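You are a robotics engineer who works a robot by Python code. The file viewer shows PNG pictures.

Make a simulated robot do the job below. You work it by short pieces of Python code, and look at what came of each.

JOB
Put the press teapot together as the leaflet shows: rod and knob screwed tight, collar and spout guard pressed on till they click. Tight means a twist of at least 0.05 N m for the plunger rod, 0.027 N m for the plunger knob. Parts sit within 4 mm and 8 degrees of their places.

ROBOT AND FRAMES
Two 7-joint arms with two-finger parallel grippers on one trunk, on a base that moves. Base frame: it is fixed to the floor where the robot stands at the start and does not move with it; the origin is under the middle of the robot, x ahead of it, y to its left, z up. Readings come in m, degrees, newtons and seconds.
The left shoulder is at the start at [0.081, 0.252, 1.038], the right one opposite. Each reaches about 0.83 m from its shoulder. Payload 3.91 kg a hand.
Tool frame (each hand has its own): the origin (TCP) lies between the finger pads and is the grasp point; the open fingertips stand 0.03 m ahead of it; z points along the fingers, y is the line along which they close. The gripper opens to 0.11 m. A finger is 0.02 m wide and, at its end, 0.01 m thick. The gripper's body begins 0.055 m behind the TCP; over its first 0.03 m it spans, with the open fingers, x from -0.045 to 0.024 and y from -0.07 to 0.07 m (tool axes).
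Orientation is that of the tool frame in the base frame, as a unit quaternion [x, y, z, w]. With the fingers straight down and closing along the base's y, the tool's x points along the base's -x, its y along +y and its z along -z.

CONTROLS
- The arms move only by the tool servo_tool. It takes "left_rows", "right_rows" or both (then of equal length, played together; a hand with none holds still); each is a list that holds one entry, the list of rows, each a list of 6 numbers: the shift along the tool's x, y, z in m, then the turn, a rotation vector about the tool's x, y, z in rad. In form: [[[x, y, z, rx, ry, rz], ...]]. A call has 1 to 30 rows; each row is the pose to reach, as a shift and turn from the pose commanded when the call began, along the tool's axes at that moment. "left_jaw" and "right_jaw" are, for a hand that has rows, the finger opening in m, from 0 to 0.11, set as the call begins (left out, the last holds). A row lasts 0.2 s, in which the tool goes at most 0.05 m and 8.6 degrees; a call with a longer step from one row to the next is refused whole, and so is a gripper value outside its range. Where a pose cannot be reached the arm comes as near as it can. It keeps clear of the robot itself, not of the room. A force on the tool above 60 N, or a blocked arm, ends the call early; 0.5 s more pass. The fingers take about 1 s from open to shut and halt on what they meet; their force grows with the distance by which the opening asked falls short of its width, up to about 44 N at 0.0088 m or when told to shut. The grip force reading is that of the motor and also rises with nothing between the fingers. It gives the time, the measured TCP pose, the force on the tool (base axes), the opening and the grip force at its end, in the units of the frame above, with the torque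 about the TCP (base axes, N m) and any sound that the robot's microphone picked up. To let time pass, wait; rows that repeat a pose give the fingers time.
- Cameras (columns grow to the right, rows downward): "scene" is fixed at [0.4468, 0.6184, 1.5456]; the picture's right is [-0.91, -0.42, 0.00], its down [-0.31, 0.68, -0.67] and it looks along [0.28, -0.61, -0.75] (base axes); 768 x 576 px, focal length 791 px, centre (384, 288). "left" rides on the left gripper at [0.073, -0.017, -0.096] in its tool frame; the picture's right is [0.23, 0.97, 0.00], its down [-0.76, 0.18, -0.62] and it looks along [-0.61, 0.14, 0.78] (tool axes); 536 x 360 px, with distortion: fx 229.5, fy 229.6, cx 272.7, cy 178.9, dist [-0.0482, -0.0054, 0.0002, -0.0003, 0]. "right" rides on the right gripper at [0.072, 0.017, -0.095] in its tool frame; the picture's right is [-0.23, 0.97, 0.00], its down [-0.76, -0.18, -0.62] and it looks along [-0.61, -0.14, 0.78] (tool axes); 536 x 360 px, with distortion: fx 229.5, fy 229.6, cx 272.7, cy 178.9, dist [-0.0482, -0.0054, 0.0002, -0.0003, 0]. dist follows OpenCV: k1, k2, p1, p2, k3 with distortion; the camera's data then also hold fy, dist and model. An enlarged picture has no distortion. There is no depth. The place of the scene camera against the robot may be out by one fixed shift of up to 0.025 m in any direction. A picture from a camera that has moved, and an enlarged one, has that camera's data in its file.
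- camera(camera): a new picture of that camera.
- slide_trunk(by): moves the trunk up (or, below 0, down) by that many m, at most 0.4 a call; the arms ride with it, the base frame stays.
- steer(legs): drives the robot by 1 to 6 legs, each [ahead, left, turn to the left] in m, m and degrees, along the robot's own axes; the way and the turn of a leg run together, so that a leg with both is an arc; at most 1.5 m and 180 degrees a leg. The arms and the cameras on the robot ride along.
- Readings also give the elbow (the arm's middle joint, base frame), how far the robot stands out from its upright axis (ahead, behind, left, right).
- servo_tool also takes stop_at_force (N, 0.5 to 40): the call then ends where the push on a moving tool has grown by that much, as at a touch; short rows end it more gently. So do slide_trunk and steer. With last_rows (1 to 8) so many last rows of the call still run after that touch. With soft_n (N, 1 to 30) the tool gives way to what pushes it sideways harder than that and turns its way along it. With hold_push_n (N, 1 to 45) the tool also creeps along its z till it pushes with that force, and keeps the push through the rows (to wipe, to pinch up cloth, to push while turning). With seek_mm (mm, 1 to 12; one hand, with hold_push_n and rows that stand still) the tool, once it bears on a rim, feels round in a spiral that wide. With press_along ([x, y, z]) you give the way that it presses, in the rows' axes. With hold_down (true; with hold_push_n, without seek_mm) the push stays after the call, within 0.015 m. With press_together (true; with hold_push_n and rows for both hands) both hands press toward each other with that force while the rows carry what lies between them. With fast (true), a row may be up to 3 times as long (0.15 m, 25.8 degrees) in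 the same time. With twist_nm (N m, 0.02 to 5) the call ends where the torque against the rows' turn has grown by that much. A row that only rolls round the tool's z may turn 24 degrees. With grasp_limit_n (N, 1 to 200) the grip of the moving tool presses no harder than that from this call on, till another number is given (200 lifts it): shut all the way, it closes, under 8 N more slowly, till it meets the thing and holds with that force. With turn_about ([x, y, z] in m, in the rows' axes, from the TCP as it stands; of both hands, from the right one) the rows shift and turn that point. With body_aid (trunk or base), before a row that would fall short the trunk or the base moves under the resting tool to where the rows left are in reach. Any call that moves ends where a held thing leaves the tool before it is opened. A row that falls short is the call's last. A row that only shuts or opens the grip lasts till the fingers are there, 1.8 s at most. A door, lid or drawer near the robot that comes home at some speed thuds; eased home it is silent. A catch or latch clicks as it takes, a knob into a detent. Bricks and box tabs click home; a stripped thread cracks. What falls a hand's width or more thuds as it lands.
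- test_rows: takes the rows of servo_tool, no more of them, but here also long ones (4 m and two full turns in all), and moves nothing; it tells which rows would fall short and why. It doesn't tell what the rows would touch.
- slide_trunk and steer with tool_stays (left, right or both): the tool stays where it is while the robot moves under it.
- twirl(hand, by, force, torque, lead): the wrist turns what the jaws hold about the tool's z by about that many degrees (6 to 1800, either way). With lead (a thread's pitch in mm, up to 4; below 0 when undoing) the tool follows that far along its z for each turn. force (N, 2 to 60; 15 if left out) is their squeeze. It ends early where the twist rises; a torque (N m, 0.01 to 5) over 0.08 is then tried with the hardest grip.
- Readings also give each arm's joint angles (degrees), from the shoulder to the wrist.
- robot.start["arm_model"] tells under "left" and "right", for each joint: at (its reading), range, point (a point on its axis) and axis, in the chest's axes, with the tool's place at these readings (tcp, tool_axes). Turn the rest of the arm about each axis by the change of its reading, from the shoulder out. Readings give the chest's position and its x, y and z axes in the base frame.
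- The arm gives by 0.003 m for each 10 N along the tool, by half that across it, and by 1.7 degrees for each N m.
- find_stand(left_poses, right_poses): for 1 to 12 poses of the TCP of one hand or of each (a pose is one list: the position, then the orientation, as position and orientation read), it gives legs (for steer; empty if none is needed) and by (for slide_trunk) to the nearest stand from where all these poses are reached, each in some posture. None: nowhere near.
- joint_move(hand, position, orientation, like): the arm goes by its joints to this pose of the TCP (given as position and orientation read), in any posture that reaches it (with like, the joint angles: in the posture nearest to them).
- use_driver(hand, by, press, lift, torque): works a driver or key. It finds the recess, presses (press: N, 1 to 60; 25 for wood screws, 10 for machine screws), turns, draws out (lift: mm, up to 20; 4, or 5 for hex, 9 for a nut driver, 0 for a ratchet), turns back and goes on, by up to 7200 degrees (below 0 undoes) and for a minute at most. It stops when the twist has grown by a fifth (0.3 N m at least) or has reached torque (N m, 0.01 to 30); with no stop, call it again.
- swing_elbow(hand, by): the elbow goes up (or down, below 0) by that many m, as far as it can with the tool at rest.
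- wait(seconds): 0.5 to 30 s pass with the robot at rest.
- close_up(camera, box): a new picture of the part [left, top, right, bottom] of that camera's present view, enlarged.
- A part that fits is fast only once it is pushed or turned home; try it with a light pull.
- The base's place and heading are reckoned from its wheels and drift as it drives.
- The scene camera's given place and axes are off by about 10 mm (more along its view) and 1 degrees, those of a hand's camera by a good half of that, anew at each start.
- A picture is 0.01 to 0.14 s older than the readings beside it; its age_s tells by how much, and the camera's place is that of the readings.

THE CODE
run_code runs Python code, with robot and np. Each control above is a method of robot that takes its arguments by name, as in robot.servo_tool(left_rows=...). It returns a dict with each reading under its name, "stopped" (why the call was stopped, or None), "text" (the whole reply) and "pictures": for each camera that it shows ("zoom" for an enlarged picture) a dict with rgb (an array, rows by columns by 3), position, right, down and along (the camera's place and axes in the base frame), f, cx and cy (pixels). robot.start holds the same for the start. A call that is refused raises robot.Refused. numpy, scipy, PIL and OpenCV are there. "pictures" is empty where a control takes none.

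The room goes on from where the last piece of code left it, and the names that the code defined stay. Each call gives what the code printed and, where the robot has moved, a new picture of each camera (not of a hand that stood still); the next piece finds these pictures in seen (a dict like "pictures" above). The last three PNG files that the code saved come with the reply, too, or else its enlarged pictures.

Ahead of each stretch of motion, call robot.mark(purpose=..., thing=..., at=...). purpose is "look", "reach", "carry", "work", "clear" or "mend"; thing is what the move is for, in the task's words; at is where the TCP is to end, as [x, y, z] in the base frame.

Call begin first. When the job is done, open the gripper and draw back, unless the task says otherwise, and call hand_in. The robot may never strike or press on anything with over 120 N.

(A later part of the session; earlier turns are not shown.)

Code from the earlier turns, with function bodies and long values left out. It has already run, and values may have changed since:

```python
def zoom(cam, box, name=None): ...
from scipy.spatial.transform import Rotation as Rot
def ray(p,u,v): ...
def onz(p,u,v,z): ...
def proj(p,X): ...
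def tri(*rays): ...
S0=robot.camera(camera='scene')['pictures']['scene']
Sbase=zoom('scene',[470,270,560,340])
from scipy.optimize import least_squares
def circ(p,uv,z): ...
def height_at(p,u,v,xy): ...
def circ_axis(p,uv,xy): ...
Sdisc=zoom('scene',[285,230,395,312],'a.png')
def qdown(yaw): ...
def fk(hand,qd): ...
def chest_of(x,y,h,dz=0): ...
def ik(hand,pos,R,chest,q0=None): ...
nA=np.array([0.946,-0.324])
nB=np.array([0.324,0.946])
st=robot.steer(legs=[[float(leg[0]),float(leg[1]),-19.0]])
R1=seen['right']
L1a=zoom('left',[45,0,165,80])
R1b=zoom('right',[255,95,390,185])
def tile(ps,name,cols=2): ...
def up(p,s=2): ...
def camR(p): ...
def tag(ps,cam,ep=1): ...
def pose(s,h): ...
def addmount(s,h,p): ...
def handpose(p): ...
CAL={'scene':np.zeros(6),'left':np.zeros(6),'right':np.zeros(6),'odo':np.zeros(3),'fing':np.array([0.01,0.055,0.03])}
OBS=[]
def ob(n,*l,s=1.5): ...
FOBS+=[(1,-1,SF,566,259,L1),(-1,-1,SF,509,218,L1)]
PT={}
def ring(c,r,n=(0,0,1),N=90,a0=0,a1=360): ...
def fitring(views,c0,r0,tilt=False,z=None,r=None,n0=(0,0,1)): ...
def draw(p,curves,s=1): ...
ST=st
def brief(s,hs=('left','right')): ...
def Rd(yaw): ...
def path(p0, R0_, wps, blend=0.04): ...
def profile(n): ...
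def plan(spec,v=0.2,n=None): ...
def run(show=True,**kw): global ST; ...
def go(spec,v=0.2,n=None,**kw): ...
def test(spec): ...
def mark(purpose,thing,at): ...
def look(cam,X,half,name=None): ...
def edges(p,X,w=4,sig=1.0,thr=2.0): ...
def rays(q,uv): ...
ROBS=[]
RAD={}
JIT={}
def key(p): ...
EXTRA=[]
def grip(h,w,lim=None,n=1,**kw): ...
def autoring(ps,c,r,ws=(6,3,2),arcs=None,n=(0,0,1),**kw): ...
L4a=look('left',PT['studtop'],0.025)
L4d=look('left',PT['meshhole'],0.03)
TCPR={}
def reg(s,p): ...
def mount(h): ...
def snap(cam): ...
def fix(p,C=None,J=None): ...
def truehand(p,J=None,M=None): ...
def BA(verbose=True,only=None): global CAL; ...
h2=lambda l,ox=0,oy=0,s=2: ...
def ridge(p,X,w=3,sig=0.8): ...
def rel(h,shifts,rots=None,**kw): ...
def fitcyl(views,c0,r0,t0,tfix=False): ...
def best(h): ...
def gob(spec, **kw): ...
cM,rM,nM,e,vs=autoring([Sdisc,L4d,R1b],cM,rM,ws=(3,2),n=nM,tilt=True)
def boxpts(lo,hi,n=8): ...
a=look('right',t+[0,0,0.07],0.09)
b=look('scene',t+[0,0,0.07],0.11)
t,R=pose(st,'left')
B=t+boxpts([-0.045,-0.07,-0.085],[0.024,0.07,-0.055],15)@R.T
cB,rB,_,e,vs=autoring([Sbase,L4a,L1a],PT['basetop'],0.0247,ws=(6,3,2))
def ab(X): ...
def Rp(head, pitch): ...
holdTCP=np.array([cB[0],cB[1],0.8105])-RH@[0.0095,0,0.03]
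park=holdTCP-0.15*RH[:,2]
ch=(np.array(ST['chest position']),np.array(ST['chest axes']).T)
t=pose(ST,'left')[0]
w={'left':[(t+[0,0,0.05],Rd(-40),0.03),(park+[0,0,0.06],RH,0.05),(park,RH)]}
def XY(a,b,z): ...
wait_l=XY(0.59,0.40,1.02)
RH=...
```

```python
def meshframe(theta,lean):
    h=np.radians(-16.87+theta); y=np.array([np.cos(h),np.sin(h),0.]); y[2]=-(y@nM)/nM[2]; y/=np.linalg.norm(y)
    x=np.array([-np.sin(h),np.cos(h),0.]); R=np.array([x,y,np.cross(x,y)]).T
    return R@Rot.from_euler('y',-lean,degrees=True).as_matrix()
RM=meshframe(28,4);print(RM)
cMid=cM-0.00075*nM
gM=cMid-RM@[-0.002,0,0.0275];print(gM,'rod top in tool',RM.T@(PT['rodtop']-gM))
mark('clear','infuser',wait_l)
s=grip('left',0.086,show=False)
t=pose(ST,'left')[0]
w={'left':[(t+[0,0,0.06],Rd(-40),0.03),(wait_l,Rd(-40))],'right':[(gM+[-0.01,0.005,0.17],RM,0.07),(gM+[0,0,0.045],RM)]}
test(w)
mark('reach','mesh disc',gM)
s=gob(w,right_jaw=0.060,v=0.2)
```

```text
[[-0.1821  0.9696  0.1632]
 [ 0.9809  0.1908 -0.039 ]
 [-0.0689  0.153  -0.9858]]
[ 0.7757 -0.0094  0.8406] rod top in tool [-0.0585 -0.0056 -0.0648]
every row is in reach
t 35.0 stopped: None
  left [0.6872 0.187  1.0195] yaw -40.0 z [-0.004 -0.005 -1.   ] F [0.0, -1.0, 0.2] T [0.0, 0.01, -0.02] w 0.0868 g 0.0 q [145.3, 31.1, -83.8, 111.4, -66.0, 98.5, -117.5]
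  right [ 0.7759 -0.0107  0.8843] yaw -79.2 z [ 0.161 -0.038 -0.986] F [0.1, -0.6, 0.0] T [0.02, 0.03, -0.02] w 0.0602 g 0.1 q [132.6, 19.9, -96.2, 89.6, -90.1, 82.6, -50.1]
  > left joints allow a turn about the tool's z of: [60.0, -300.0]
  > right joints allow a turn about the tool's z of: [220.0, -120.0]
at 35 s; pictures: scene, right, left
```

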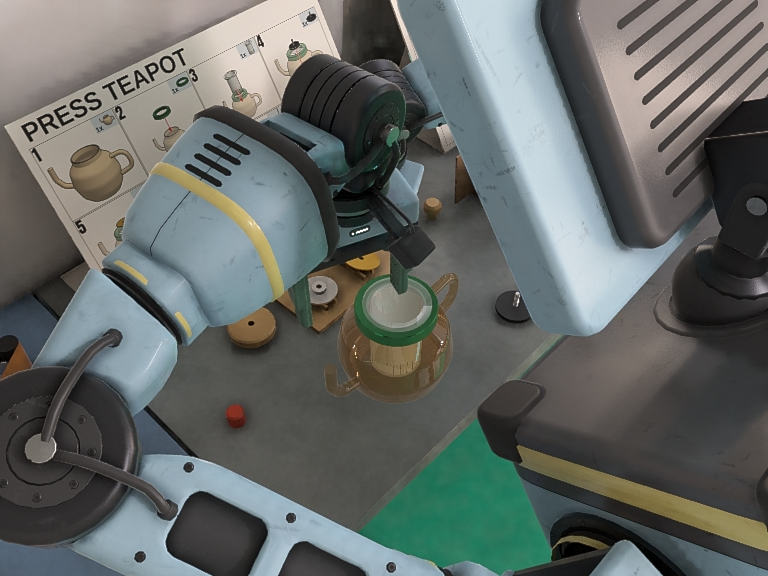

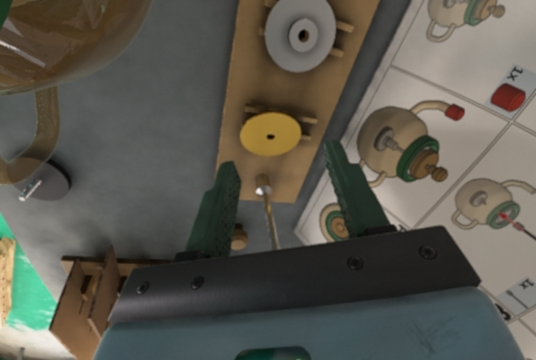

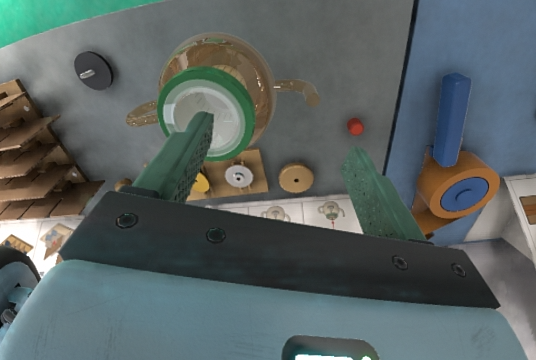

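```python
R12=snap('right');L12=snap('left')
R12a=look('right',cM,0.032);R12b=look('right',PT['spiraltop'],0.028);R12c=look('right',PT['studtop'],0.02);R12d=look('right',[0.771,-0.066,0.82],0.045)
L12a=look('left',PT['studtop'],0.025);L12b=look('left',PT['spiraltop'],0.028);L12c=look('left',PT['lid'],0.03);L12d=look('left',PT['guard'],0.02)
tile([R12a,R12b,R12c,R12d],'a.png');tile([L12a,L12b,L12c,L12d],'b.png')
for p,n in((R12a,'meshhole'),(R12b,'spiraltop'),(R12c,'studtop'),(R12d,'trayD'),(L12a,'studtop'),(L12b,'spiraltop'),(L12c,'lid'),(L12d,'guard')):print(n,proj(fix(p),PT[n]),p['f'])
```

```text
meshhole [[272.1173 197.9972]] 1127.5
spiraltop [[271.2822 149.3656]] 956.5
studtop [[236.7135 180.7794]] 1886.0
trayD [[405.5672 242.9839]] 1033.6
studtop [[274.3358 191.7758]] 1767.5
spiraltop [[275.3111 183.1869]] 2613.4
lid [[269.1101 183.7955]] 2613.4
guard [[264.9677 183.2406]] 2613.4
at 35 s; pictures: a.png, b.png
```

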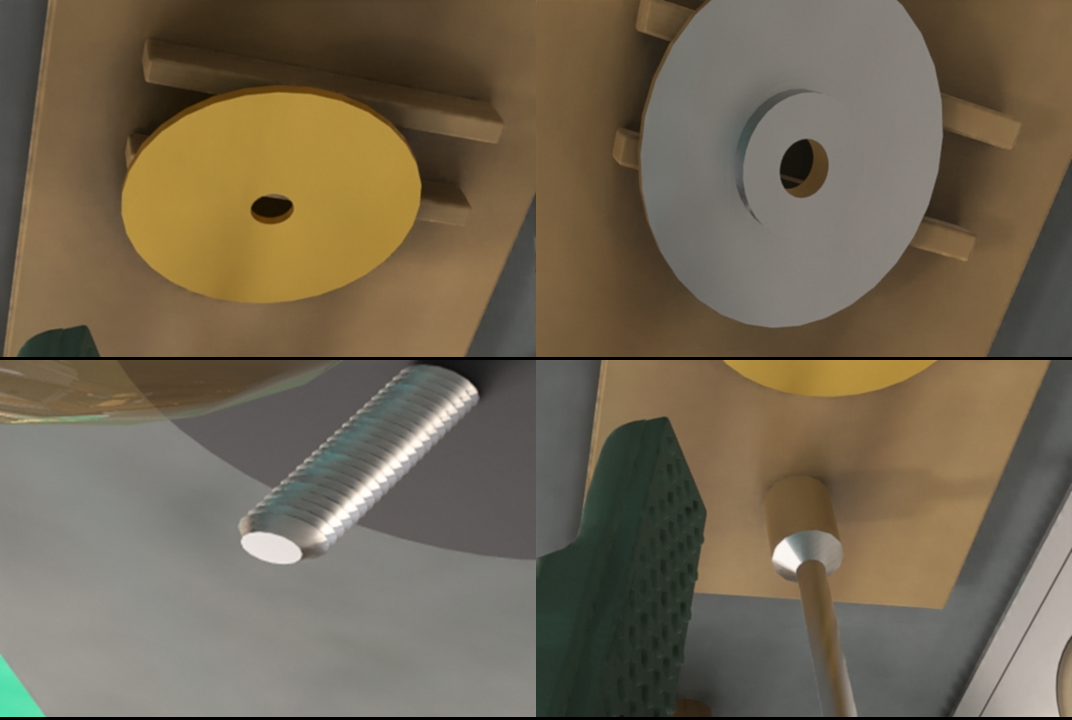

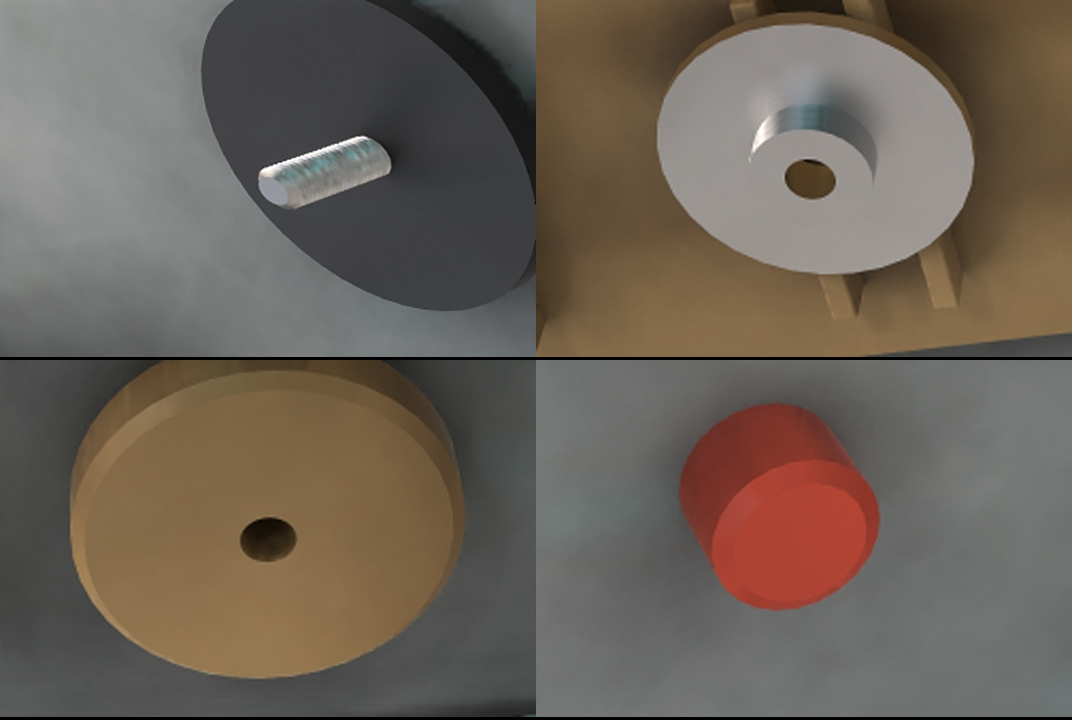

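```python
ob('meshhole',(R12a,272,209));ob('spiraltop',(R12b,268.5,168),(L12b,274.5,179));ob('studtop',(R12c,271,187.5),(L12a,273,191));ob('trayD',(R12d,407,249));ob('lid',(L12c,268,179.5));ob('guard',(L12d,264,181))
FOBS+=[(1,-0.0301/0.055,R12d,130,57,R12d),(-1,-0.0301/0.055,R12d,170,153,R12d)]
OBS[:]=[o for o in OBS if o[0]!='basetop']
BA()
cM,rM,nM,e,vs=autoring([Sdisc,L4d,R1b,R12a],PT['meshhole'],rM,ws=(3,2),n=nM,tilt=True);print(cM,rM,nM,e)
print(truehand(R12)[0],pose(ST,'right')[0])
cMid=cM-0.00075*nM;RM=meshframe(28,4);gM=cMid-RM@[-0.002,0,0.0275];print(gM)
tips=np.array([[sx*0.0094,sy*y,0.03] for sy in(-1,1) for y in (0.030,0.0365) for sx in (-1,1)])
print(gM+tips@RM.T)
print('rail tops',tri(ray(fix(Sdisc),557,321),ray(fix(R12a),147,70))[0],tri(ray(fix(Sdisc),325,167),ray(fix(R12a),501,132))[0],tri(ray(fix(Sdisc),384,122),ray(fix(R12a),467,216))[0])
```

```text
scene [-0.0081 -0.0225 -0.0078 -0.0166 -0.0015 -0.0083] [0.0017 0.0017 0.0016 0.0018 0.0019 0.0017]
left [-0.0069  0.0025  0.0003  0.004   0.0048 -0.0119] [0.0004 0.0007 0.0011 0.0022 0.0021 0.0015]
right [-0.0052 -0.0076 -0.0122  0.0108  0.0022  0.004 ] [0.0004 0.0008 0.0012 0.0026 0.0022 0.0016]
odo [ 0.0042  0.0001 -0.0012] [0.0013 0.0024 0.0033]
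fing [0.0094 0.0553 0.0302] [0.0001 0.0003 0.001 ]
col4 [0.6736 0.1185 0.9392] [0.0005 0.0005 0.0014] 0.0321
collar [0.7185 0.2985 0.8126] [0.0007 0.0004 0.0017] 0.0321
guard [0.8026 0.2563 0.8176] [0.0007 0.0004 0.0015] 
knob [ 0.7339 -0.1406  0.824 ] [0.0008 0.0015 0.002 ] 
leafR [ 0.8049 -0.1628  0.802 ] [0.0009 0.0013 0.0019] 
lid [0.8512 0.1424 0.8174] [0.0007 0.0005 0.0015] 
meshhole [ 0.7802 -0.0128  0.8145] [0.0006 0.0006 0.0015] 
neck [0.6724 0.1184 0.8983] [0.0005 0.0005 0.0015] 0.0389
rodtop [ 0.7702 -0.0656  0.9077] [0.0007 0.001  0.0016] 
spiraltop [0.803  0.0595 0.8223] [0.0005 0.0005 0.0014] 
spout [0.7022 0.2137 0.906 ] [0.0006 0.0004 0.0014] 
studtop [ 0.5747 -0.0311  0.8277] [0.0005 0.0006 0.0014] 
trayC [ 0.7187 -0.0794  0.8048] [0.0007 0.0012 0.0019] 
trayD [ 0.8036 -0.1053  0.8053] [0.0008 0.0012 0.0018] 
jit rms [0.0004 0.0006 0.0004 0.0011 0.0008 0.0003]
[ 0.7803 -0.0129  0.8144] 0.025003864848595063 [-0.0911 -0.2992  0.9498] 0.12338646017507476
[ 0.7756 -0.01    0.8842] [ 0.7759 -0.0107  0.8843]
[ 0.7755 -0.0096  0.8406]
[[ 0.753  -0.0258  0.8071]
 [ 0.7496 -0.0073  0.8058]
 [ 0.7467 -0.027   0.8061]
 [ 0.7433 -0.0086  0.8048]
 [ 0.8112 -0.0143  0.8163]
 [ 0.8078  0.0041  0.815 ]
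 [ 0.8175 -0.0131  0.8173]
 [ 0.8141  0.0054  0.816 ]]
rail tops [0.7623 0.0134 0.8151] [ 0.8198 -0.0051  0.8122] [ 0.8152 -0.0208  0.8116]
at 35 s; pictures: none, as the robot has not moved
```

```python
def approach(h,d,over=0.002,fine=0.003,step=0.001,f=2,lat_by=None,**kw):
    # straight down by -d[2] (+over), the sideways part done early on the way
    D=-d[2]; zs=list(np.linspace(0,D-fine,max(1,int(np.ceil((D-fine)/0.005)))+1)[1:]) if D>fine else []
    z0=zs[-1] if zs else 0; zs+=list(np.arange(z0+step,D+over+1e-6,step)); lat_by=lat_by or max(D*0.5,0.001)
    return rel(h,[[d[0]*min(1,z/lat_by),d[1]*min(1,z/lat_by),-z] for z in zs],stop_at_force=f,**kw)
mark('reach','mesh disc',gM)
s=approach('right',gM-truehand(R12)[0],over=0.002)
R13=snap('right');print(truehand(R13)[0])
R13a=look('right',cM,0.04);tile([up(R13a,2)],'a.png',1)
```

```text
t 38.1 stopped: stopped in row 13 (right hand): the force on the tool changed by as much as was asked; the commanded pose now lies on the row's line, as far along as the tool got
  right [ 0.7753 -0.01    0.8445] yaw -79.2 z [ 0.161 -0.038 -0.986] F [0.4, -1.2, 0.5] T [-0.02, -0.02, -0.02] w 0.0602 g 0.0 q [129.0, 19.6, -98.1, 89.8, -93.6, 79.5, -49.1]
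  > right joints allow a turn about the tool's z of: [220.0, -120.0]
  > stopped in row 13 (right hand): the force on the tool changed by as much as was asked; the commanded pose now lies on the row's line, as far along as the tool got
[ 0.776  -0.0099  0.8438]
at 38 s; pictures: scene, right, a.png
```

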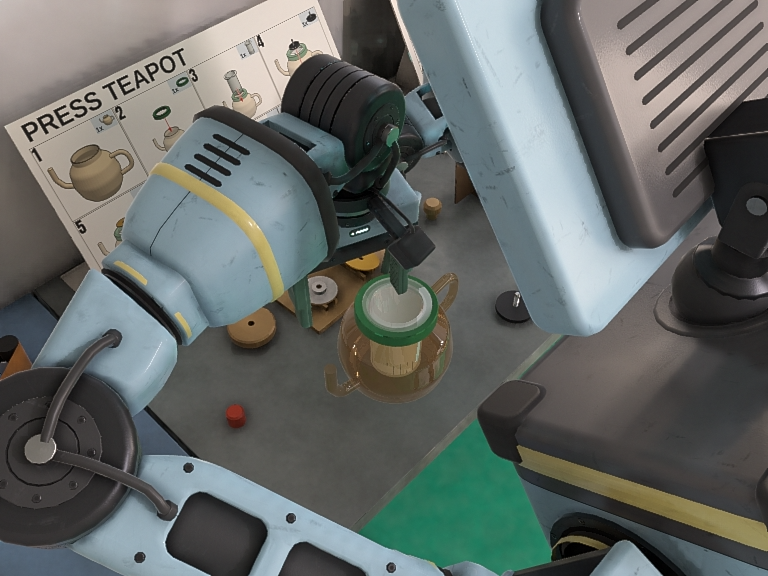

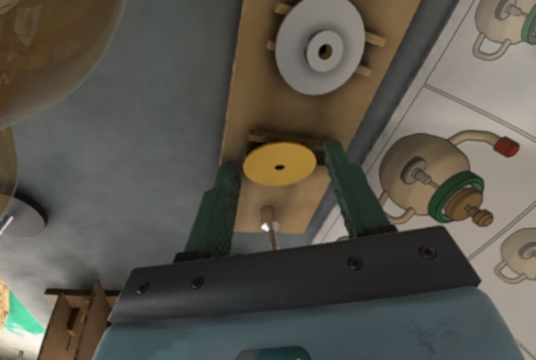

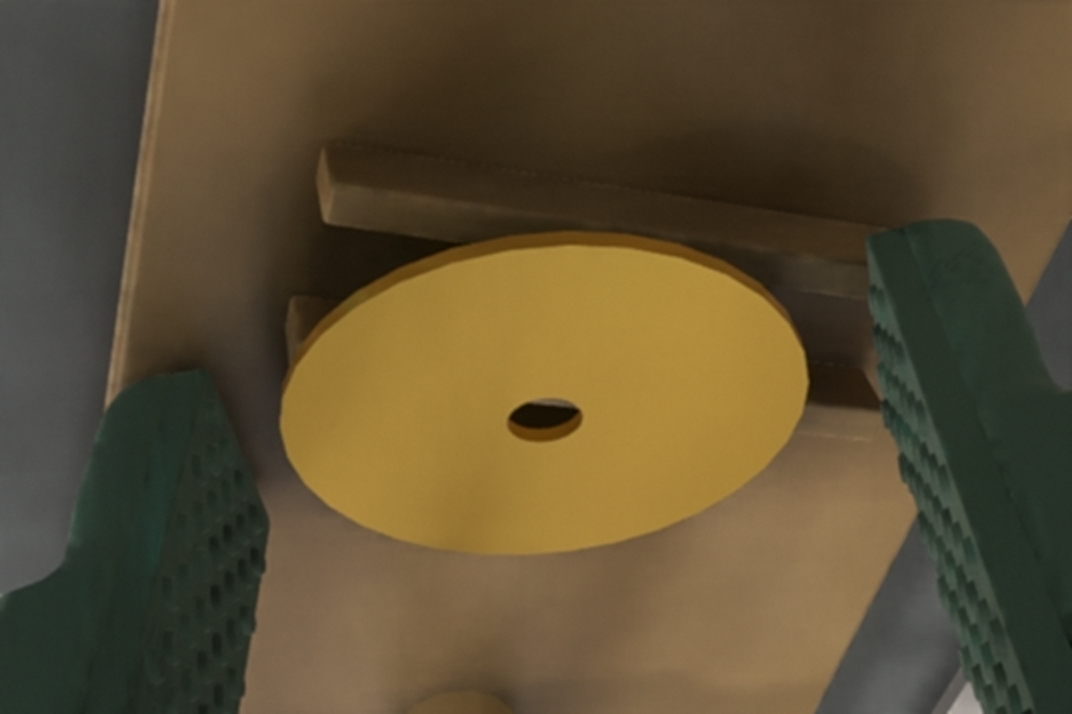

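```python
def autoring2(ps,c,r,ws=(5,3,2),arcs=None,n=(0,0,1),tilt=True):
    c=np.array(c,float)
    for w in ws:
        vs=[]
        for i,p in enumerate(ps):
            A=(arcs[i] if arcs and arcs[i] else [(0,360)])
            E=[edges(p,ring(c,r,n,N=max(5,int((a1-a0)/4)),a0=a0,a1=a1),w) for a0,a1 in A]
            vs.append((p,np.concatenate([e for e in E if len(e)])))
        c,_,n,e=fitring(vs,c,r,n0=n,r=r,tilt=tilt)
    return c,n,e,vs
c,r,n,e=fitring([(R13a,h2([(281,420),(809,380),(570,245),(510,554),(350,305),(750,285),(700,515),(350,515)]))],cM,0.025,r=0.025,n0=nM)
c,n,e,vs=autoring2([R13a],c,0.025,ws=(2,2),n=nM,tilt=False);print(c,n,e,c-cM)
t,R=truehand(R13);print('in tool',R.T@(c-t))
c2,n,e,vs=autoring2([R12a],cM,0.025,ws=(2,2),n=nM,tilt=False);t2,R2=truehand(R12);print('before',R2.T@(c2-t2),c2-cM)
S13=look('scene',cM,0.04)
tp=t+tips@R.T
tile([draw(R13a,[tp,ring(c,0.025,nM,N=30)],1.4),draw(S13,[tp,ring(cM,0.025,nM,N=30)])],'a.png')
```

```text
[ 0.7804 -0.0146  0.8139] [-0.0911 -0.2992  0.9498] 0.13605156081256292 [ 0.0002 -0.0017 -0.0004]
in tool [-0.0035 -0.0011  0.0304]
before [ 0.0006 -0.0066  0.0701] [-0.0001 -0.0003 -0.0002]
at 38 s; pictures: a.png
```

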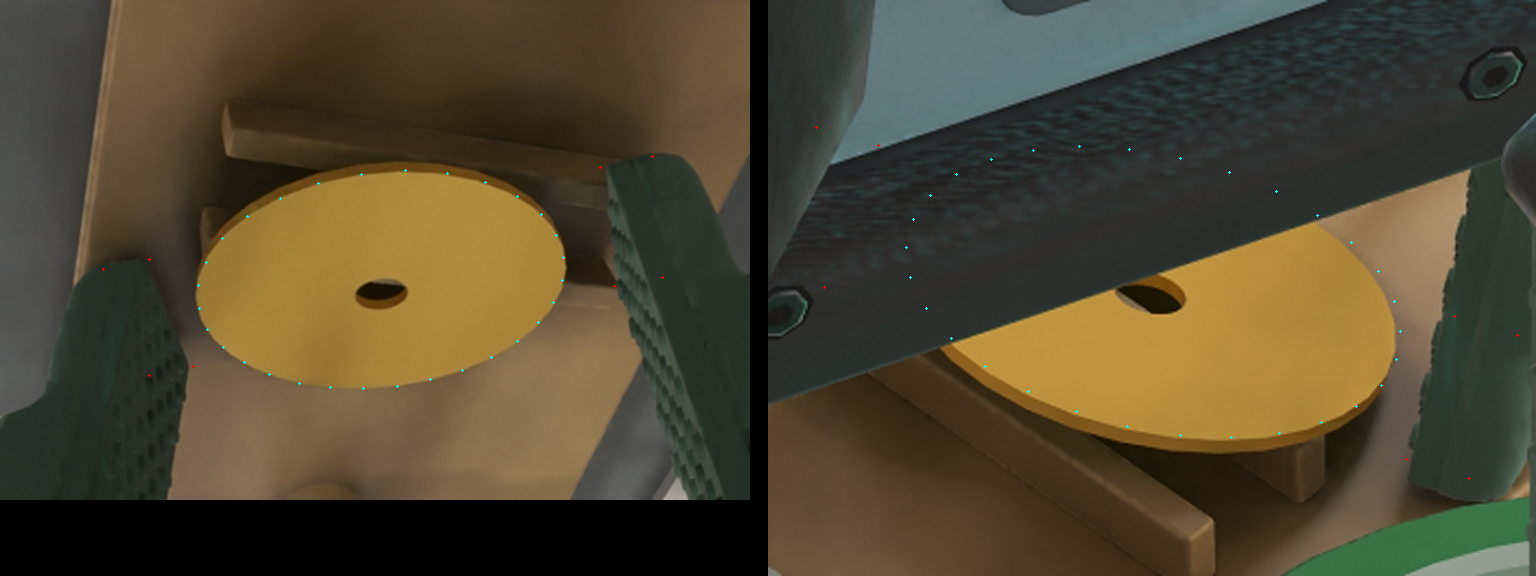

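```python
import inspect
def BA(verbose=True,only=None):
    global CAL
    names=sorted({o[0] for o in OBS}|{o[0] for o in ROBS}); rn=sorted({o[0] for o in ROBS})
    kp={key(o[1]):o[1] for o in OBS+ROBS if o[1]['cam']!='scene'}; ks=sorted(kp); M={h:mount(h) for h in('left','right')}
    for n in names:
        if n not in PT: PT[n]=tri(*[ray(fix(o[1]),o[2],o[3]) for o in OBS if o[0]==n])[0]
    x0=np.r_[CAL['scene'],CAL['left'],CAL['right'],CAL['odo'],CAL['fing'],np.concatenate([PT[n] for n in names]),[RAD[n] for n in rn],np.concatenate([JIT.get(k,np.zeros(6)) for k in ks])]
    i1=24+3*len(names);i2=i1+len(rn)
    def un(x): return {'scene':x[:6],'left':x[6:12],'right':x[12:18],'odo':x[18:21],'fing':x[21:24]},dict(zip(names,x[24:i1].reshape(-1,3))),dict(zip(rn,x[i1:i2])),dict(zip(ks,x[i2:].reshape(-1,6)))
    KEY={id(o[1]):key(o[1]) for o in OBS+ROBS}; KEY.update({id(o[i]):key(o[i]) for o in FOBS for i in(2,5)})
    def f(x,parts=False):
        C,P,Ra,J=un(x); cache={}
        def fx(p):
            k=KEY[id(p)]
            if k not in cache: q=fix(p,C,J); cache[k]={a:q[a] for a in('position','right','down','along')}
            return {**p,**cache[k]}
        H={k:truehand(kp[k],J,M[k[0]]) for k in ks}
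        r=[(proj(fx(p),P[n])[0]-(u,v))/s for n,p,u,v,s in OBS]
        F=C['fing']
        for (sx,sy,p,u,v,h) in FOBS:
            t,R=H[KEY[id(h)]]; r.append((proj(fx(p),t+R@[sx*F[0],sy*0.055+np.sign(sy)*(F[1]-0.055),F[2]])[0]-(u,v))/(2 if p['cam']!='scene' else 4))
        for n,p,uv,s in ROBS:
            o,D=rays(fx(p),uv); t=(P[n][2]-o[2])/D[:,2]; r.append((np.linalg.norm(o+t[:,None]*D-P[n],axis=1)-Ra[n])*p['f']/t/s*np.sqrt(min(1,6/len(uv))))
        if parts: return r
        r+=[(x[i2:].reshape(-1,6)/[.0008,.0008,.0008,.0015,.0015,.0015]).ravel(),C['scene'][:3]/0.02,C['scene'][3:]/0.02,C['left'][:3]/0.006,C['left'][3:]/0.012,C['right'][:3]/0.008,C['right'][3:]/0.012,C['odo']/[0.005,0.005,0.01],(C['fing']-[0.01,0.0555,0.03])/[0.002,0.001,0.0002]]
        r+=[(H[k][0]-TCPR[k])/0.0007 for k in ks]
        r+=[np.atleast_1d(e(P,H)) for e in EXTRA]
        return np.concatenate(r)
    s=least_squares(f,x0,x_scale=0.001,loss='soft_l1',f_scale=2,max_nfev=12,ftol=1e-4)
    CAL,P,Ra,J=un(s.x);PT.update(P);RAD.update(Ra);JIT.update(J)
    sd=np.sqrt(np.diag(np.linalg.pinv(s.jac.T@s.jac))); Cs,Ps,_,_=un(sd)
    if verbose:
        for k in CAL: print(k,CAL[k],Cs[k])
        for k in P:
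            if only is None or k in only: print(k,P[k],Ps[k],round(Ra[k],4) if k in Ra else '')
        print('jit rms',np.sqrt((s.x[i2:].reshape(-1,6)**2).mean(0)))
        for o,r in zip(OBS+[(f'f{o[0]}{o[1]}',o[2]) for o in FOBS]+ROBS,f(s.x,True)):
            if np.linalg.norm(r)>2.2: print('  big',o[0],o[1]['cam'],o[1]['position'],np.linalg.norm(r).round(1))
g=0.0301/0.055
FOBS+=[(1,-g,R13a,*h2([(208,370)])[0],R13a),(-1,-g,R13a,*h2([(270,524)])[0],R13a),(1,g,R13a,*h2([(866,237)])[0],R13a),(1,-g,S13,1411-768,483,R13a)]
ob('meshhole',(R13a,*h2([(545,420)])[0]))
R13b=look('right',PT['spiraltop'],0.015)
c,r,n,e,vs=autoring([R13b],PT['spiraltop']+[0,-0.001,0],0.0036,ws=(12,6,3),z=PT['spiraltop'][2]);print(c,r,e)
ob('spiraltop',(R13b,*proj(fix(R13b),c)[0]))
BA()
t,R=truehand(R13);print(t,R.T@(PT['meshhole']-t));print(t+tips@R.T)
```

```text
[0.8029 0.0578 0.8223] 0.0036480269223560136 0.002004983954839593
scene [-0.006  -0.0213 -0.0097 -0.014  -0.003  -0.0077] [0.0018 0.0015 0.0015 0.0017 0.0019 0.0016]
left [-0.007   0.0026 -0.0023  0.0014  0.0053 -0.0122] [0.0003 0.0003 0.0006 0.0019 0.0018 0.0012]
right [-0.0051 -0.0077 -0.0149  0.0083  0.0006  0.0038] [0.0004 0.0004 0.0007 0.0022 0.0019 0.0013]
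odo [ 0.0036  0.0004 -0.001 ] [0.0012 0.0023 0.0031]
fing [0.0096 0.0561 0.03  ] [0.0001 0.0002 0.0002]
col4 [0.6726 0.1187 0.9413] [0.0004 0.0004 0.0008] 0.0321
collar [0.7175 0.2986 0.8147] [0.0006 0.0004 0.0012] 0.0322
guard [0.8018 0.2564 0.8199] [0.0006 0.0004 0.001 ] 
knob [ 0.7334 -0.1409  0.8261] [0.0008 0.0015 0.0016] 
leafR [ 0.8046 -0.1632  0.8043] [0.0008 0.0012 0.0014] 
lid [0.8504 0.1426 0.8199] [0.0006 0.0005 0.001 ] 
meshhole [ 0.7797 -0.0128  0.8168] [0.0004 0.0005 0.0008] 
neck [0.6715 0.1187 0.9004] [0.0004 0.0005 0.001 ] 0.0389
rodtop [ 0.7693 -0.0654  0.9102] [0.0007 0.001  0.0012] 
spiraltop [0.8024 0.0596 0.8248] [0.0005 0.0005 0.0009] 
spout [0.7012 0.2139 0.9082] [0.0005 0.0004 0.0009] 
studtop [ 0.574  -0.0308  0.8302] [0.0004 0.0005 0.0008] 
trayC [ 0.7182 -0.0795  0.807 ] [0.0007 0.0012 0.0015] 
trayD [ 0.8031 -0.1056  0.8075] [0.0007 0.0012 0.0014] 
jit rms [0.0005 0.0005 0.0005 0.0007 0.0005 0.0003]
[ 0.7758 -0.0095  0.844 ] [-0.0021 -0.001   0.0276]
[[ 0.7532 -0.0254  0.8105]
 [ 0.7499 -0.0069  0.8093]
 [ 0.7469 -0.0266  0.8095]
 [ 0.7436 -0.0081  0.8083]
 [ 0.8115 -0.0142  0.8196]
 [ 0.8081  0.0043  0.8184]
 [ 0.8178 -0.013   0.8205]
 [ 0.8144  0.0055  0.8193]]
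at 38 s; pictures: 198_zoom.png
```

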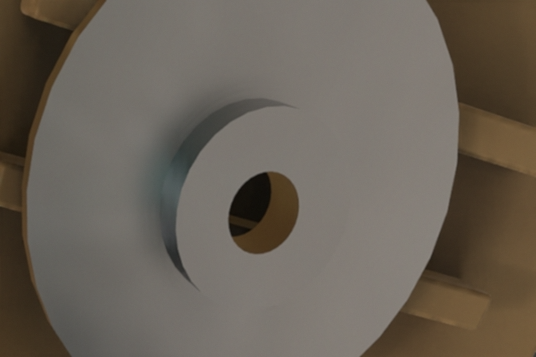

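```python
d=np.array([-0.0009,-0.0002,-0.0013])
s=rel('right',[d,d,d,d,d],right_jaw=0.0,grasp_limit_n=10)
R14=snap('right');R14a=look('right',PT['meshhole'],0.04);tile([up(R14a,1.5)],'a.png',1)
```

```text
t 40.3 stopped: stopped in row 5 (right hand): the held thing left the tool; the commanded pose is now the measured one
  right [ 0.7745 -0.0106  0.8447] yaw -79.2 z [ 0.169 -0.034 -0.985] F [-0.1, -0.1, 2.0] T [-0.02, -0.02, 0.0] w 0.0323 g 0.5 q [129.1, 20.2, -98.1, 90.9, -94.1, 79.2, -48.3]
  > right joints allow a turn about the tool's z of: [220.0, -120.0]
  > stopped in row 5 (right hand): the held thing left the tool; the commanded pose is now the measured one
at 40 s; pictures: scene, right, a.png
```

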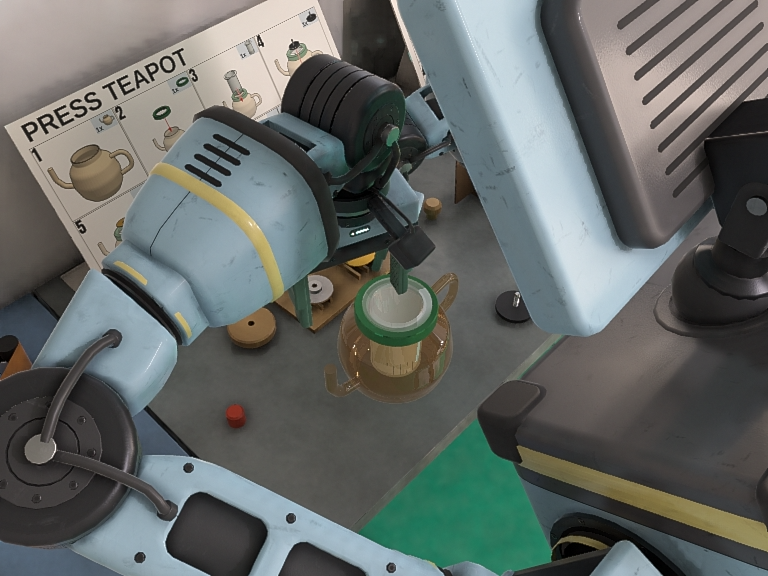

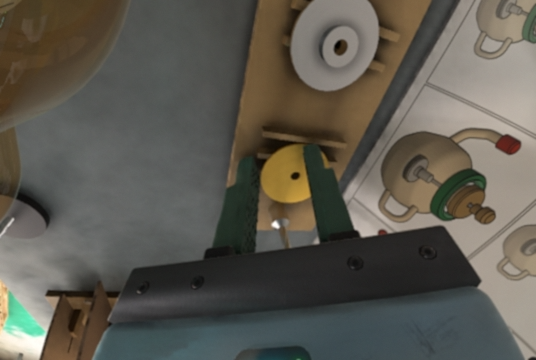

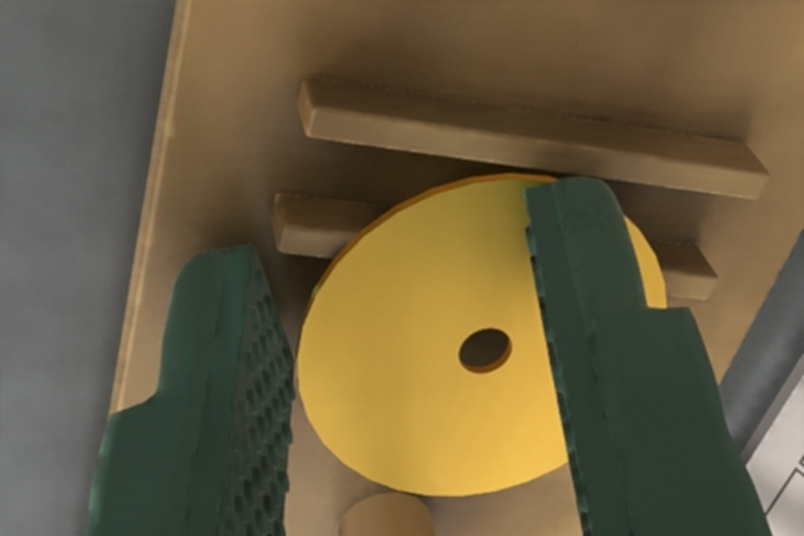

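```python
R14b=zoom('right',[215,0,435,260]);tag([R14b],'right');R14c=look('right',[0.775,-0.066,0.83],0.04);R14d=look('right',[0.809,0.06,0.822],0.03)
S14=look('scene',[0.79,0.02,0.815],0.085,'b.png');L14=look('left',[0.79,0.02,0.815],0.09)
tile([R14b,R14c,R14d,L14],'a.png')
c,r,n,e=fitring([(R14a,h2([(298,360),(335,445),(440,496),(560,465),(340,258),(430,197),(520,179),(664,290),(640,235)],s=1.5))],[0.79,-0.02,0.813],0.025,r=0.025,n0=nM,tilt=True);print(c,n,e,np.degrees(np.arccos(n[2])),np.degrees(np.arctan2(n[1],n[0])))
print(proj(fix(R14a),c)*1.5)
t,R=truehand(R14);print(t,R.T@(c-t))
```

```text
[0.7678 0.0623 0.9412] [-0.1487 -0.061   0.987 ] 6.85740002975832e-07 9.248788538479221 -157.70983701509098
[[1446.3538 1634.6971]]
[ 0.7744 -0.0099  0.844 ] [ 0.0659  0.0226 -0.0993]
at 41 s; pictures: b.png, a.png
```

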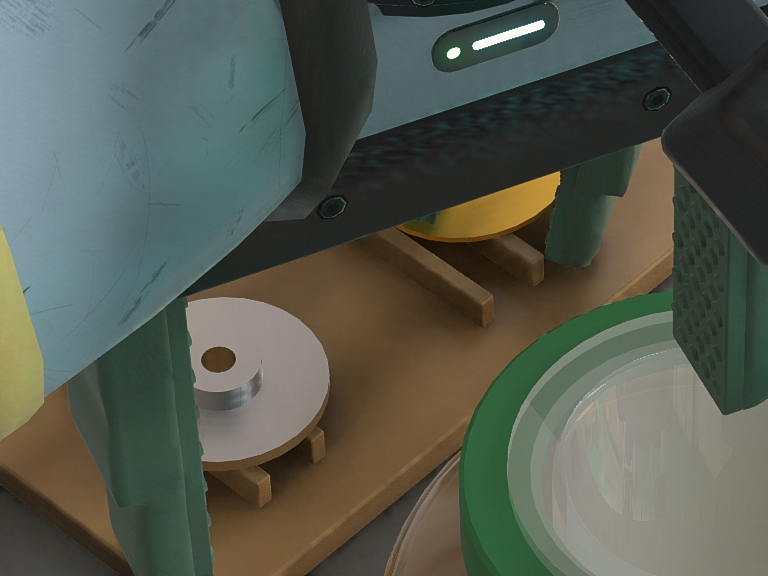

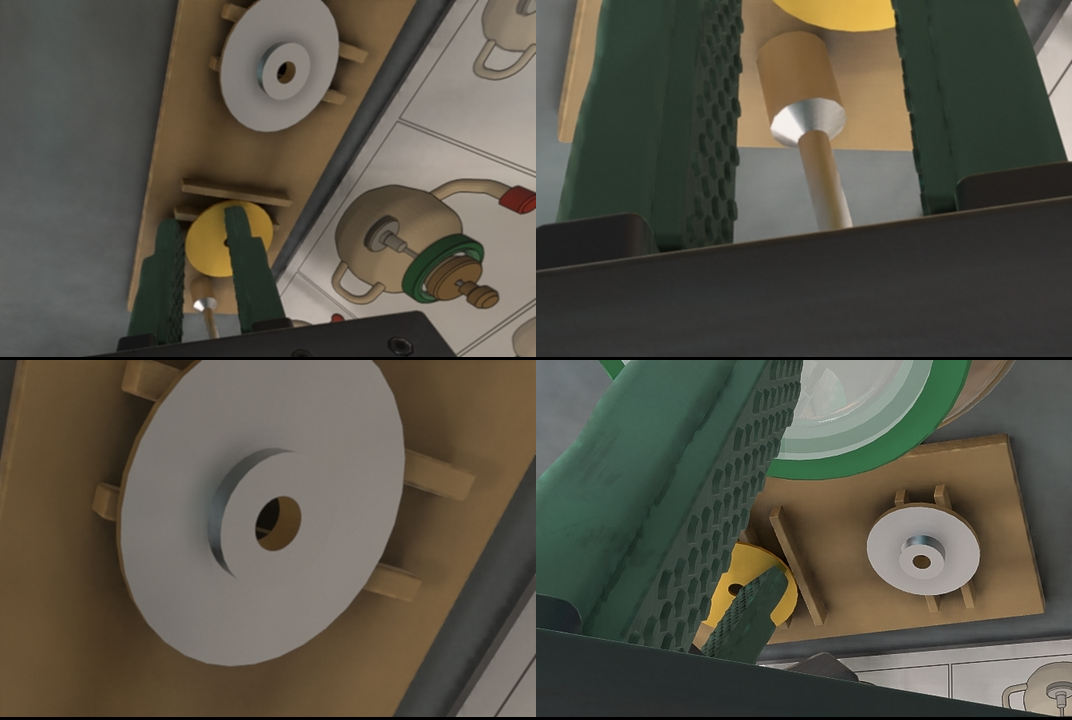

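```python
r_=robot.camera(camera='right');print(r_['text'])
mv=[(R14a,h2([(298,360),(335,445),(440,496),(560,465),(340,258),(430,197),(520,179),(664,290),(640,235)],s=1.5)),(L14,[(262,232),(235,193),(205,184)]),(S14,[(470,238),(540,208),(410,229)])]
print('hole',tri(ray(fix(R14a),*h2([(485,350)],s=1.5)[0]),ray(fix(L14),200.5,229.5)))
c,r,n,e=fitring(mv,[0.786,-0.022,0.813],0.025,r=0.025,n0=(0,-0.2,1),tilt=True);print(c,n,e,np.degrees(np.arccos(n[2])),np.degrees(np.arctan2(n[1],n[0])))
cM2,nM2=c,n
print('spiral',tri(ray(fix(R14d),278,163),ray(fix(L14),385.5,202),ray(fix(S14),218,359)),PT['spiraltop'])
for uv in h2([(315,111),(306,135),(769,174),(757,198),(285,222),(277,252),(718,277),(708,299)],s=1.5): print(onz(fix(R14a),*uv,0.8157))
print('rail z',tri(ray(fix(R14a),*h2([(315,111)],s=1.5)[0]),ray(fix(S14),482,301)),'bottom',tri(ray(fix(R14a),*h2([(306,80)],s=1.5)[0]),ray(fix(S14),482,327)))
print('rod',onz(fix(R14c),272,123,0.8235))
R14e=look('right',cM2,0.04);tile([draw(R14e,[ring(cM2,0.025,nM2,N=30)],1.5)],'a.png',1)
```

```text
taken
hole (array([ 0.7869, -0.0132,  0.8265]), [0.0002100900804192604, 0.0002100900804191024])
[ 0.7888 -0.0169  0.8221] [0.0636 0.0262 0.9976] 0.4779406246553722 3.9450633551283927 22.38212291014876
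spiral (array([0.8092, 0.0611, 0.8244]), [6.465511053422871e-05, 0.0003490049286708341, 0.0002894040382081813]) [0.8024 0.0596 0.8248]
[0.7695 0.0164 0.8157]
[0.7682 0.0135 0.8157]
[ 0.8261 -0.0003  0.8157]
[ 0.825  -0.0037  0.8157]
[0.7649 0.0023 0.8157]
[ 0.7635 -0.0018  0.8157]
[ 0.8216 -0.0155  0.8157]
[ 0.8207 -0.019   0.8157]
rail z (array([0.7691, 0.0177, 0.8183]), [0.00010380935084233656, 0.00010380935084243431]) bottom (array([0.7695, 0.0171, 0.8093]), [8.751893528216889e-05, 8.751893528208309e-05])
rod [ 0.7765 -0.0653  0.8235]
at 41 s; pictures: a.png
```

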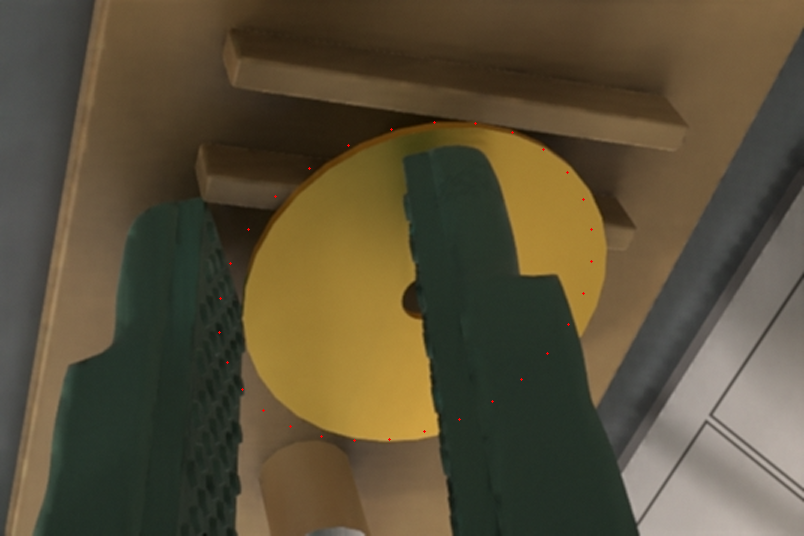

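```python
mv=[(R14e,h2([(245,315),(280,392),(390,441),(585,330),(606,250),(570,160),(455,126),(350,150),(280,220)],s=1.5)),(L14,[(262,232),(235,193),(205,184)]),(S14,[(470,238),(540,208),(410,229)])]
c,r,n,e=fitring(mv,[0.79,-0.02,0.818],0.025,r=0.025,n0=(0,0,1),tilt=True);print(c,n,e)
cM2,nM2,e,vs=autoring2([R14e,L14,S14],c,0.025,ws=(3,2),n=n,arcs=[None,[(80,200)],[(100,200)]]);print(cM2,nM2,e,np.degrees(np.arccos(nM2[2])),np.degrees(np.arctan2(nM2[1],nM2[0])))
rl=[onz(fix(R14e),*uv,0.8157) for uv in h2([(241,61),(232,87),(687,126),(677,151),(206,176),(202,201),(635,229),(627,250)],s=1.5)];print(np.array(rl))
ra=(rl[2]+rl[3]+rl[6]+rl[7]-rl[0]-rl[1]-rl[4]-rl[5]);ra/=np.linalg.norm(ra);rb=np.array([-ra[1],ra[0],0]);rc=np.mean(rl,0);print('heading',np.degrees(np.arctan2(ra[1],ra[0])),rc)
RF=np.array([ra,rb,[0,0,1]])
print('rails',(np.array(rl)-rc)@RF.T);print('disc',RF@(cM2-rc))
t,R=truehand(R14e)
for uv in h2([(204,198),(403,156)],s=1.5):
    o,d=ray(fix(R14e),*uv);o=R.T@(o-t);d=R.T@d;X=o+d*(0.03-o[2])/d[2];print('tip',X,RF@(t+R@X-rc),RF@(t+R@(X*[-1,1,1])-rc))
print(key(R14e),key(R14))
```

```text
[ 0.7929 -0.0208  0.8178] [0.0355 0.0938 0.995 ] 0.27283918797945184
[ 0.7925 -0.0204  0.818 ] [0.0397 0.1007 0.9941] 0.1520834101746641 6.216440832526921 68.49000659233114
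[[ 0.77    0.0159  0.8157]
 [ 0.7687  0.0128  0.8157]
 [ 0.8264 -0.0011  0.8157]
 [ 0.8257 -0.0047  0.8157]
 [ 0.7647  0.0012  0.8157]
 [ 0.7639 -0.0024  0.8157]
 [ 0.8218 -0.0165  0.8157]
 [ 0.8211 -0.0199  0.8157]]
heading -17.01368009641862 [ 0.7953 -0.0018  0.8157]
rails [[-0.0294  0.0096  0.    ]
 [-0.0297  0.0062  0.    ]
 [ 0.0296  0.0098  0.    ]
 [ 0.0299  0.0061  0.    ]
 [-0.0301 -0.0061  0.    ]
 [-0.0299 -0.0097  0.    ]
 [ 0.0296 -0.0062  0.    ]
 [ 0.03   -0.0097  0.    ]]
disc [ 0.0028 -0.0185  0.0023]
tip [ 0.0098 -0.0129  0.03  ] [-0.0288 -0.0114 -0.0035] [-0.0199 -0.0288 -0.0021]
tip [0.01   0.0125 0.03  ] [-0.0066  0.0005  0.0005] [ 0.0025 -0.0172  0.0019]
('right', np.float64(0.76), np.float64(0.068), np.float64(0.9357)) ('right', np.float64(0.7612), np.float64(0.0684), np.float64(0.935))
at 41 s; pictures: none, as the robot has not moved
```

```python
t=pose(ST,'right')[0]
mark('mend','mesh disc',t+[0,0,0.022])
s=rel('right',[[-0.0005,0,0.0015],[-0.001,0,0.0035],[-0.001,0,0.006],[-0.001,0,0.010],[-0.001,0,0.016],[-0.001,0,0.022]])
R15=snap('right');R15a=look('right',cM2-[0,0,0.004],0.04);L15=look('left',cM2,0.04);S15=look('scene',cM2,0.04)
tile([up(R15a,1.5),L15['rgb']],'a.png')
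```

```text
t 41.8 stopped: stopped in row 3 (right hand): the held thing left the tool; the commanded pose is now the measured one
  right [ 0.7726 -0.0109  0.8473] yaw -79.2 z [ 0.166 -0.037 -0.985] F [-1.1, 0.1, -0.6] T [-0.02, 0.03, 0.02] w 0.0104 g 0.0 q [129.3, 20.2, -97.9, 90.9, -93.8, 79.6, -48.4]
  > right joints allow a turn about the tool's z of: [220.0, -120.0]
  > stopped in row 3 (right hand): the held thing left the tool; the commanded pose is now the measured one
at 42 s; pictures: scene, right, a.png
```

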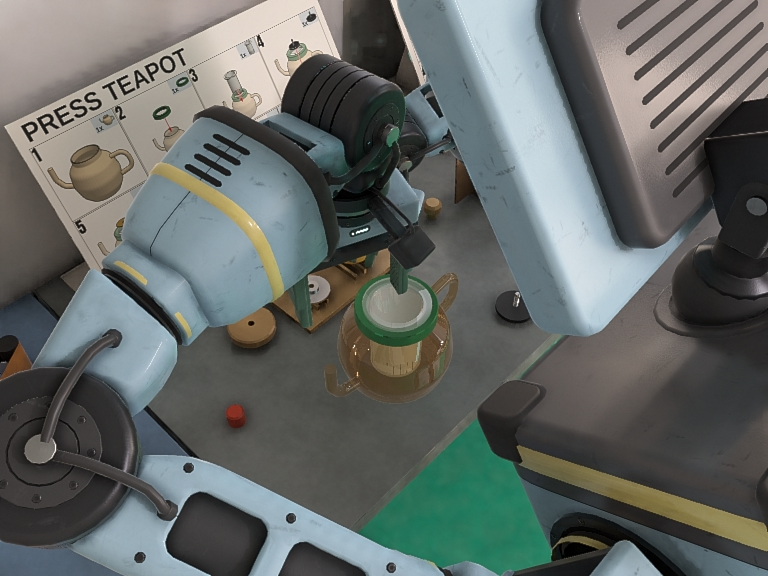

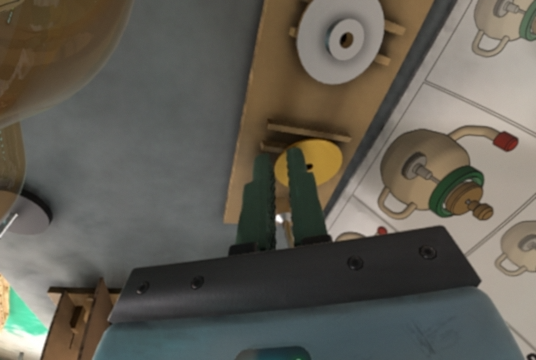

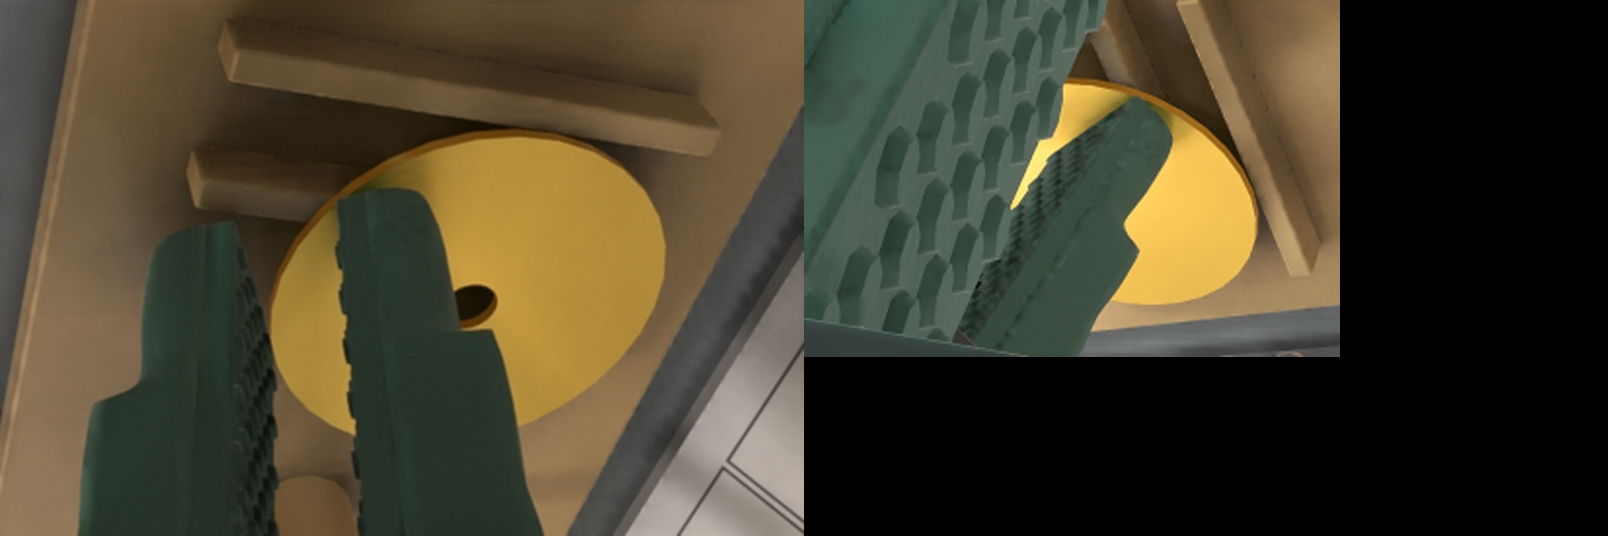

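```python
t=pose(ST,'right')[0]
mark('mend','mesh disc',t+[0,0,0.022])
s=rel('right',[[0,0,0.003],[0,0,0.008],[0,0,0.015],[0,0,0.022]],right_jaw=0.016)
R15=snap('right');R15a=look('right',cM2-[0,0,0.004],0.04);L15=look('left',cM2,0.04);S15=look('scene',cM2,0.04)
tile([up(R15a,1.5),L15['rgb']],'a.png')
```

```text
t 43.1 stopped: None
  right [ 0.7717 -0.0099  0.8688] yaw -79.2 z [ 0.166 -0.037 -0.985] F [-0.2, -0.7, -0.3] T [-0.02, 0.0, -0.01] w 0.0162 g 0.1 q [131.0, 20.3, -96.5, 90.8, -92.1, 81.6, -48.9]
  > right joints allow a turn about the tool's z of: [220.0, -120.0]
at 43 s; pictures: scene, right, a.png
```

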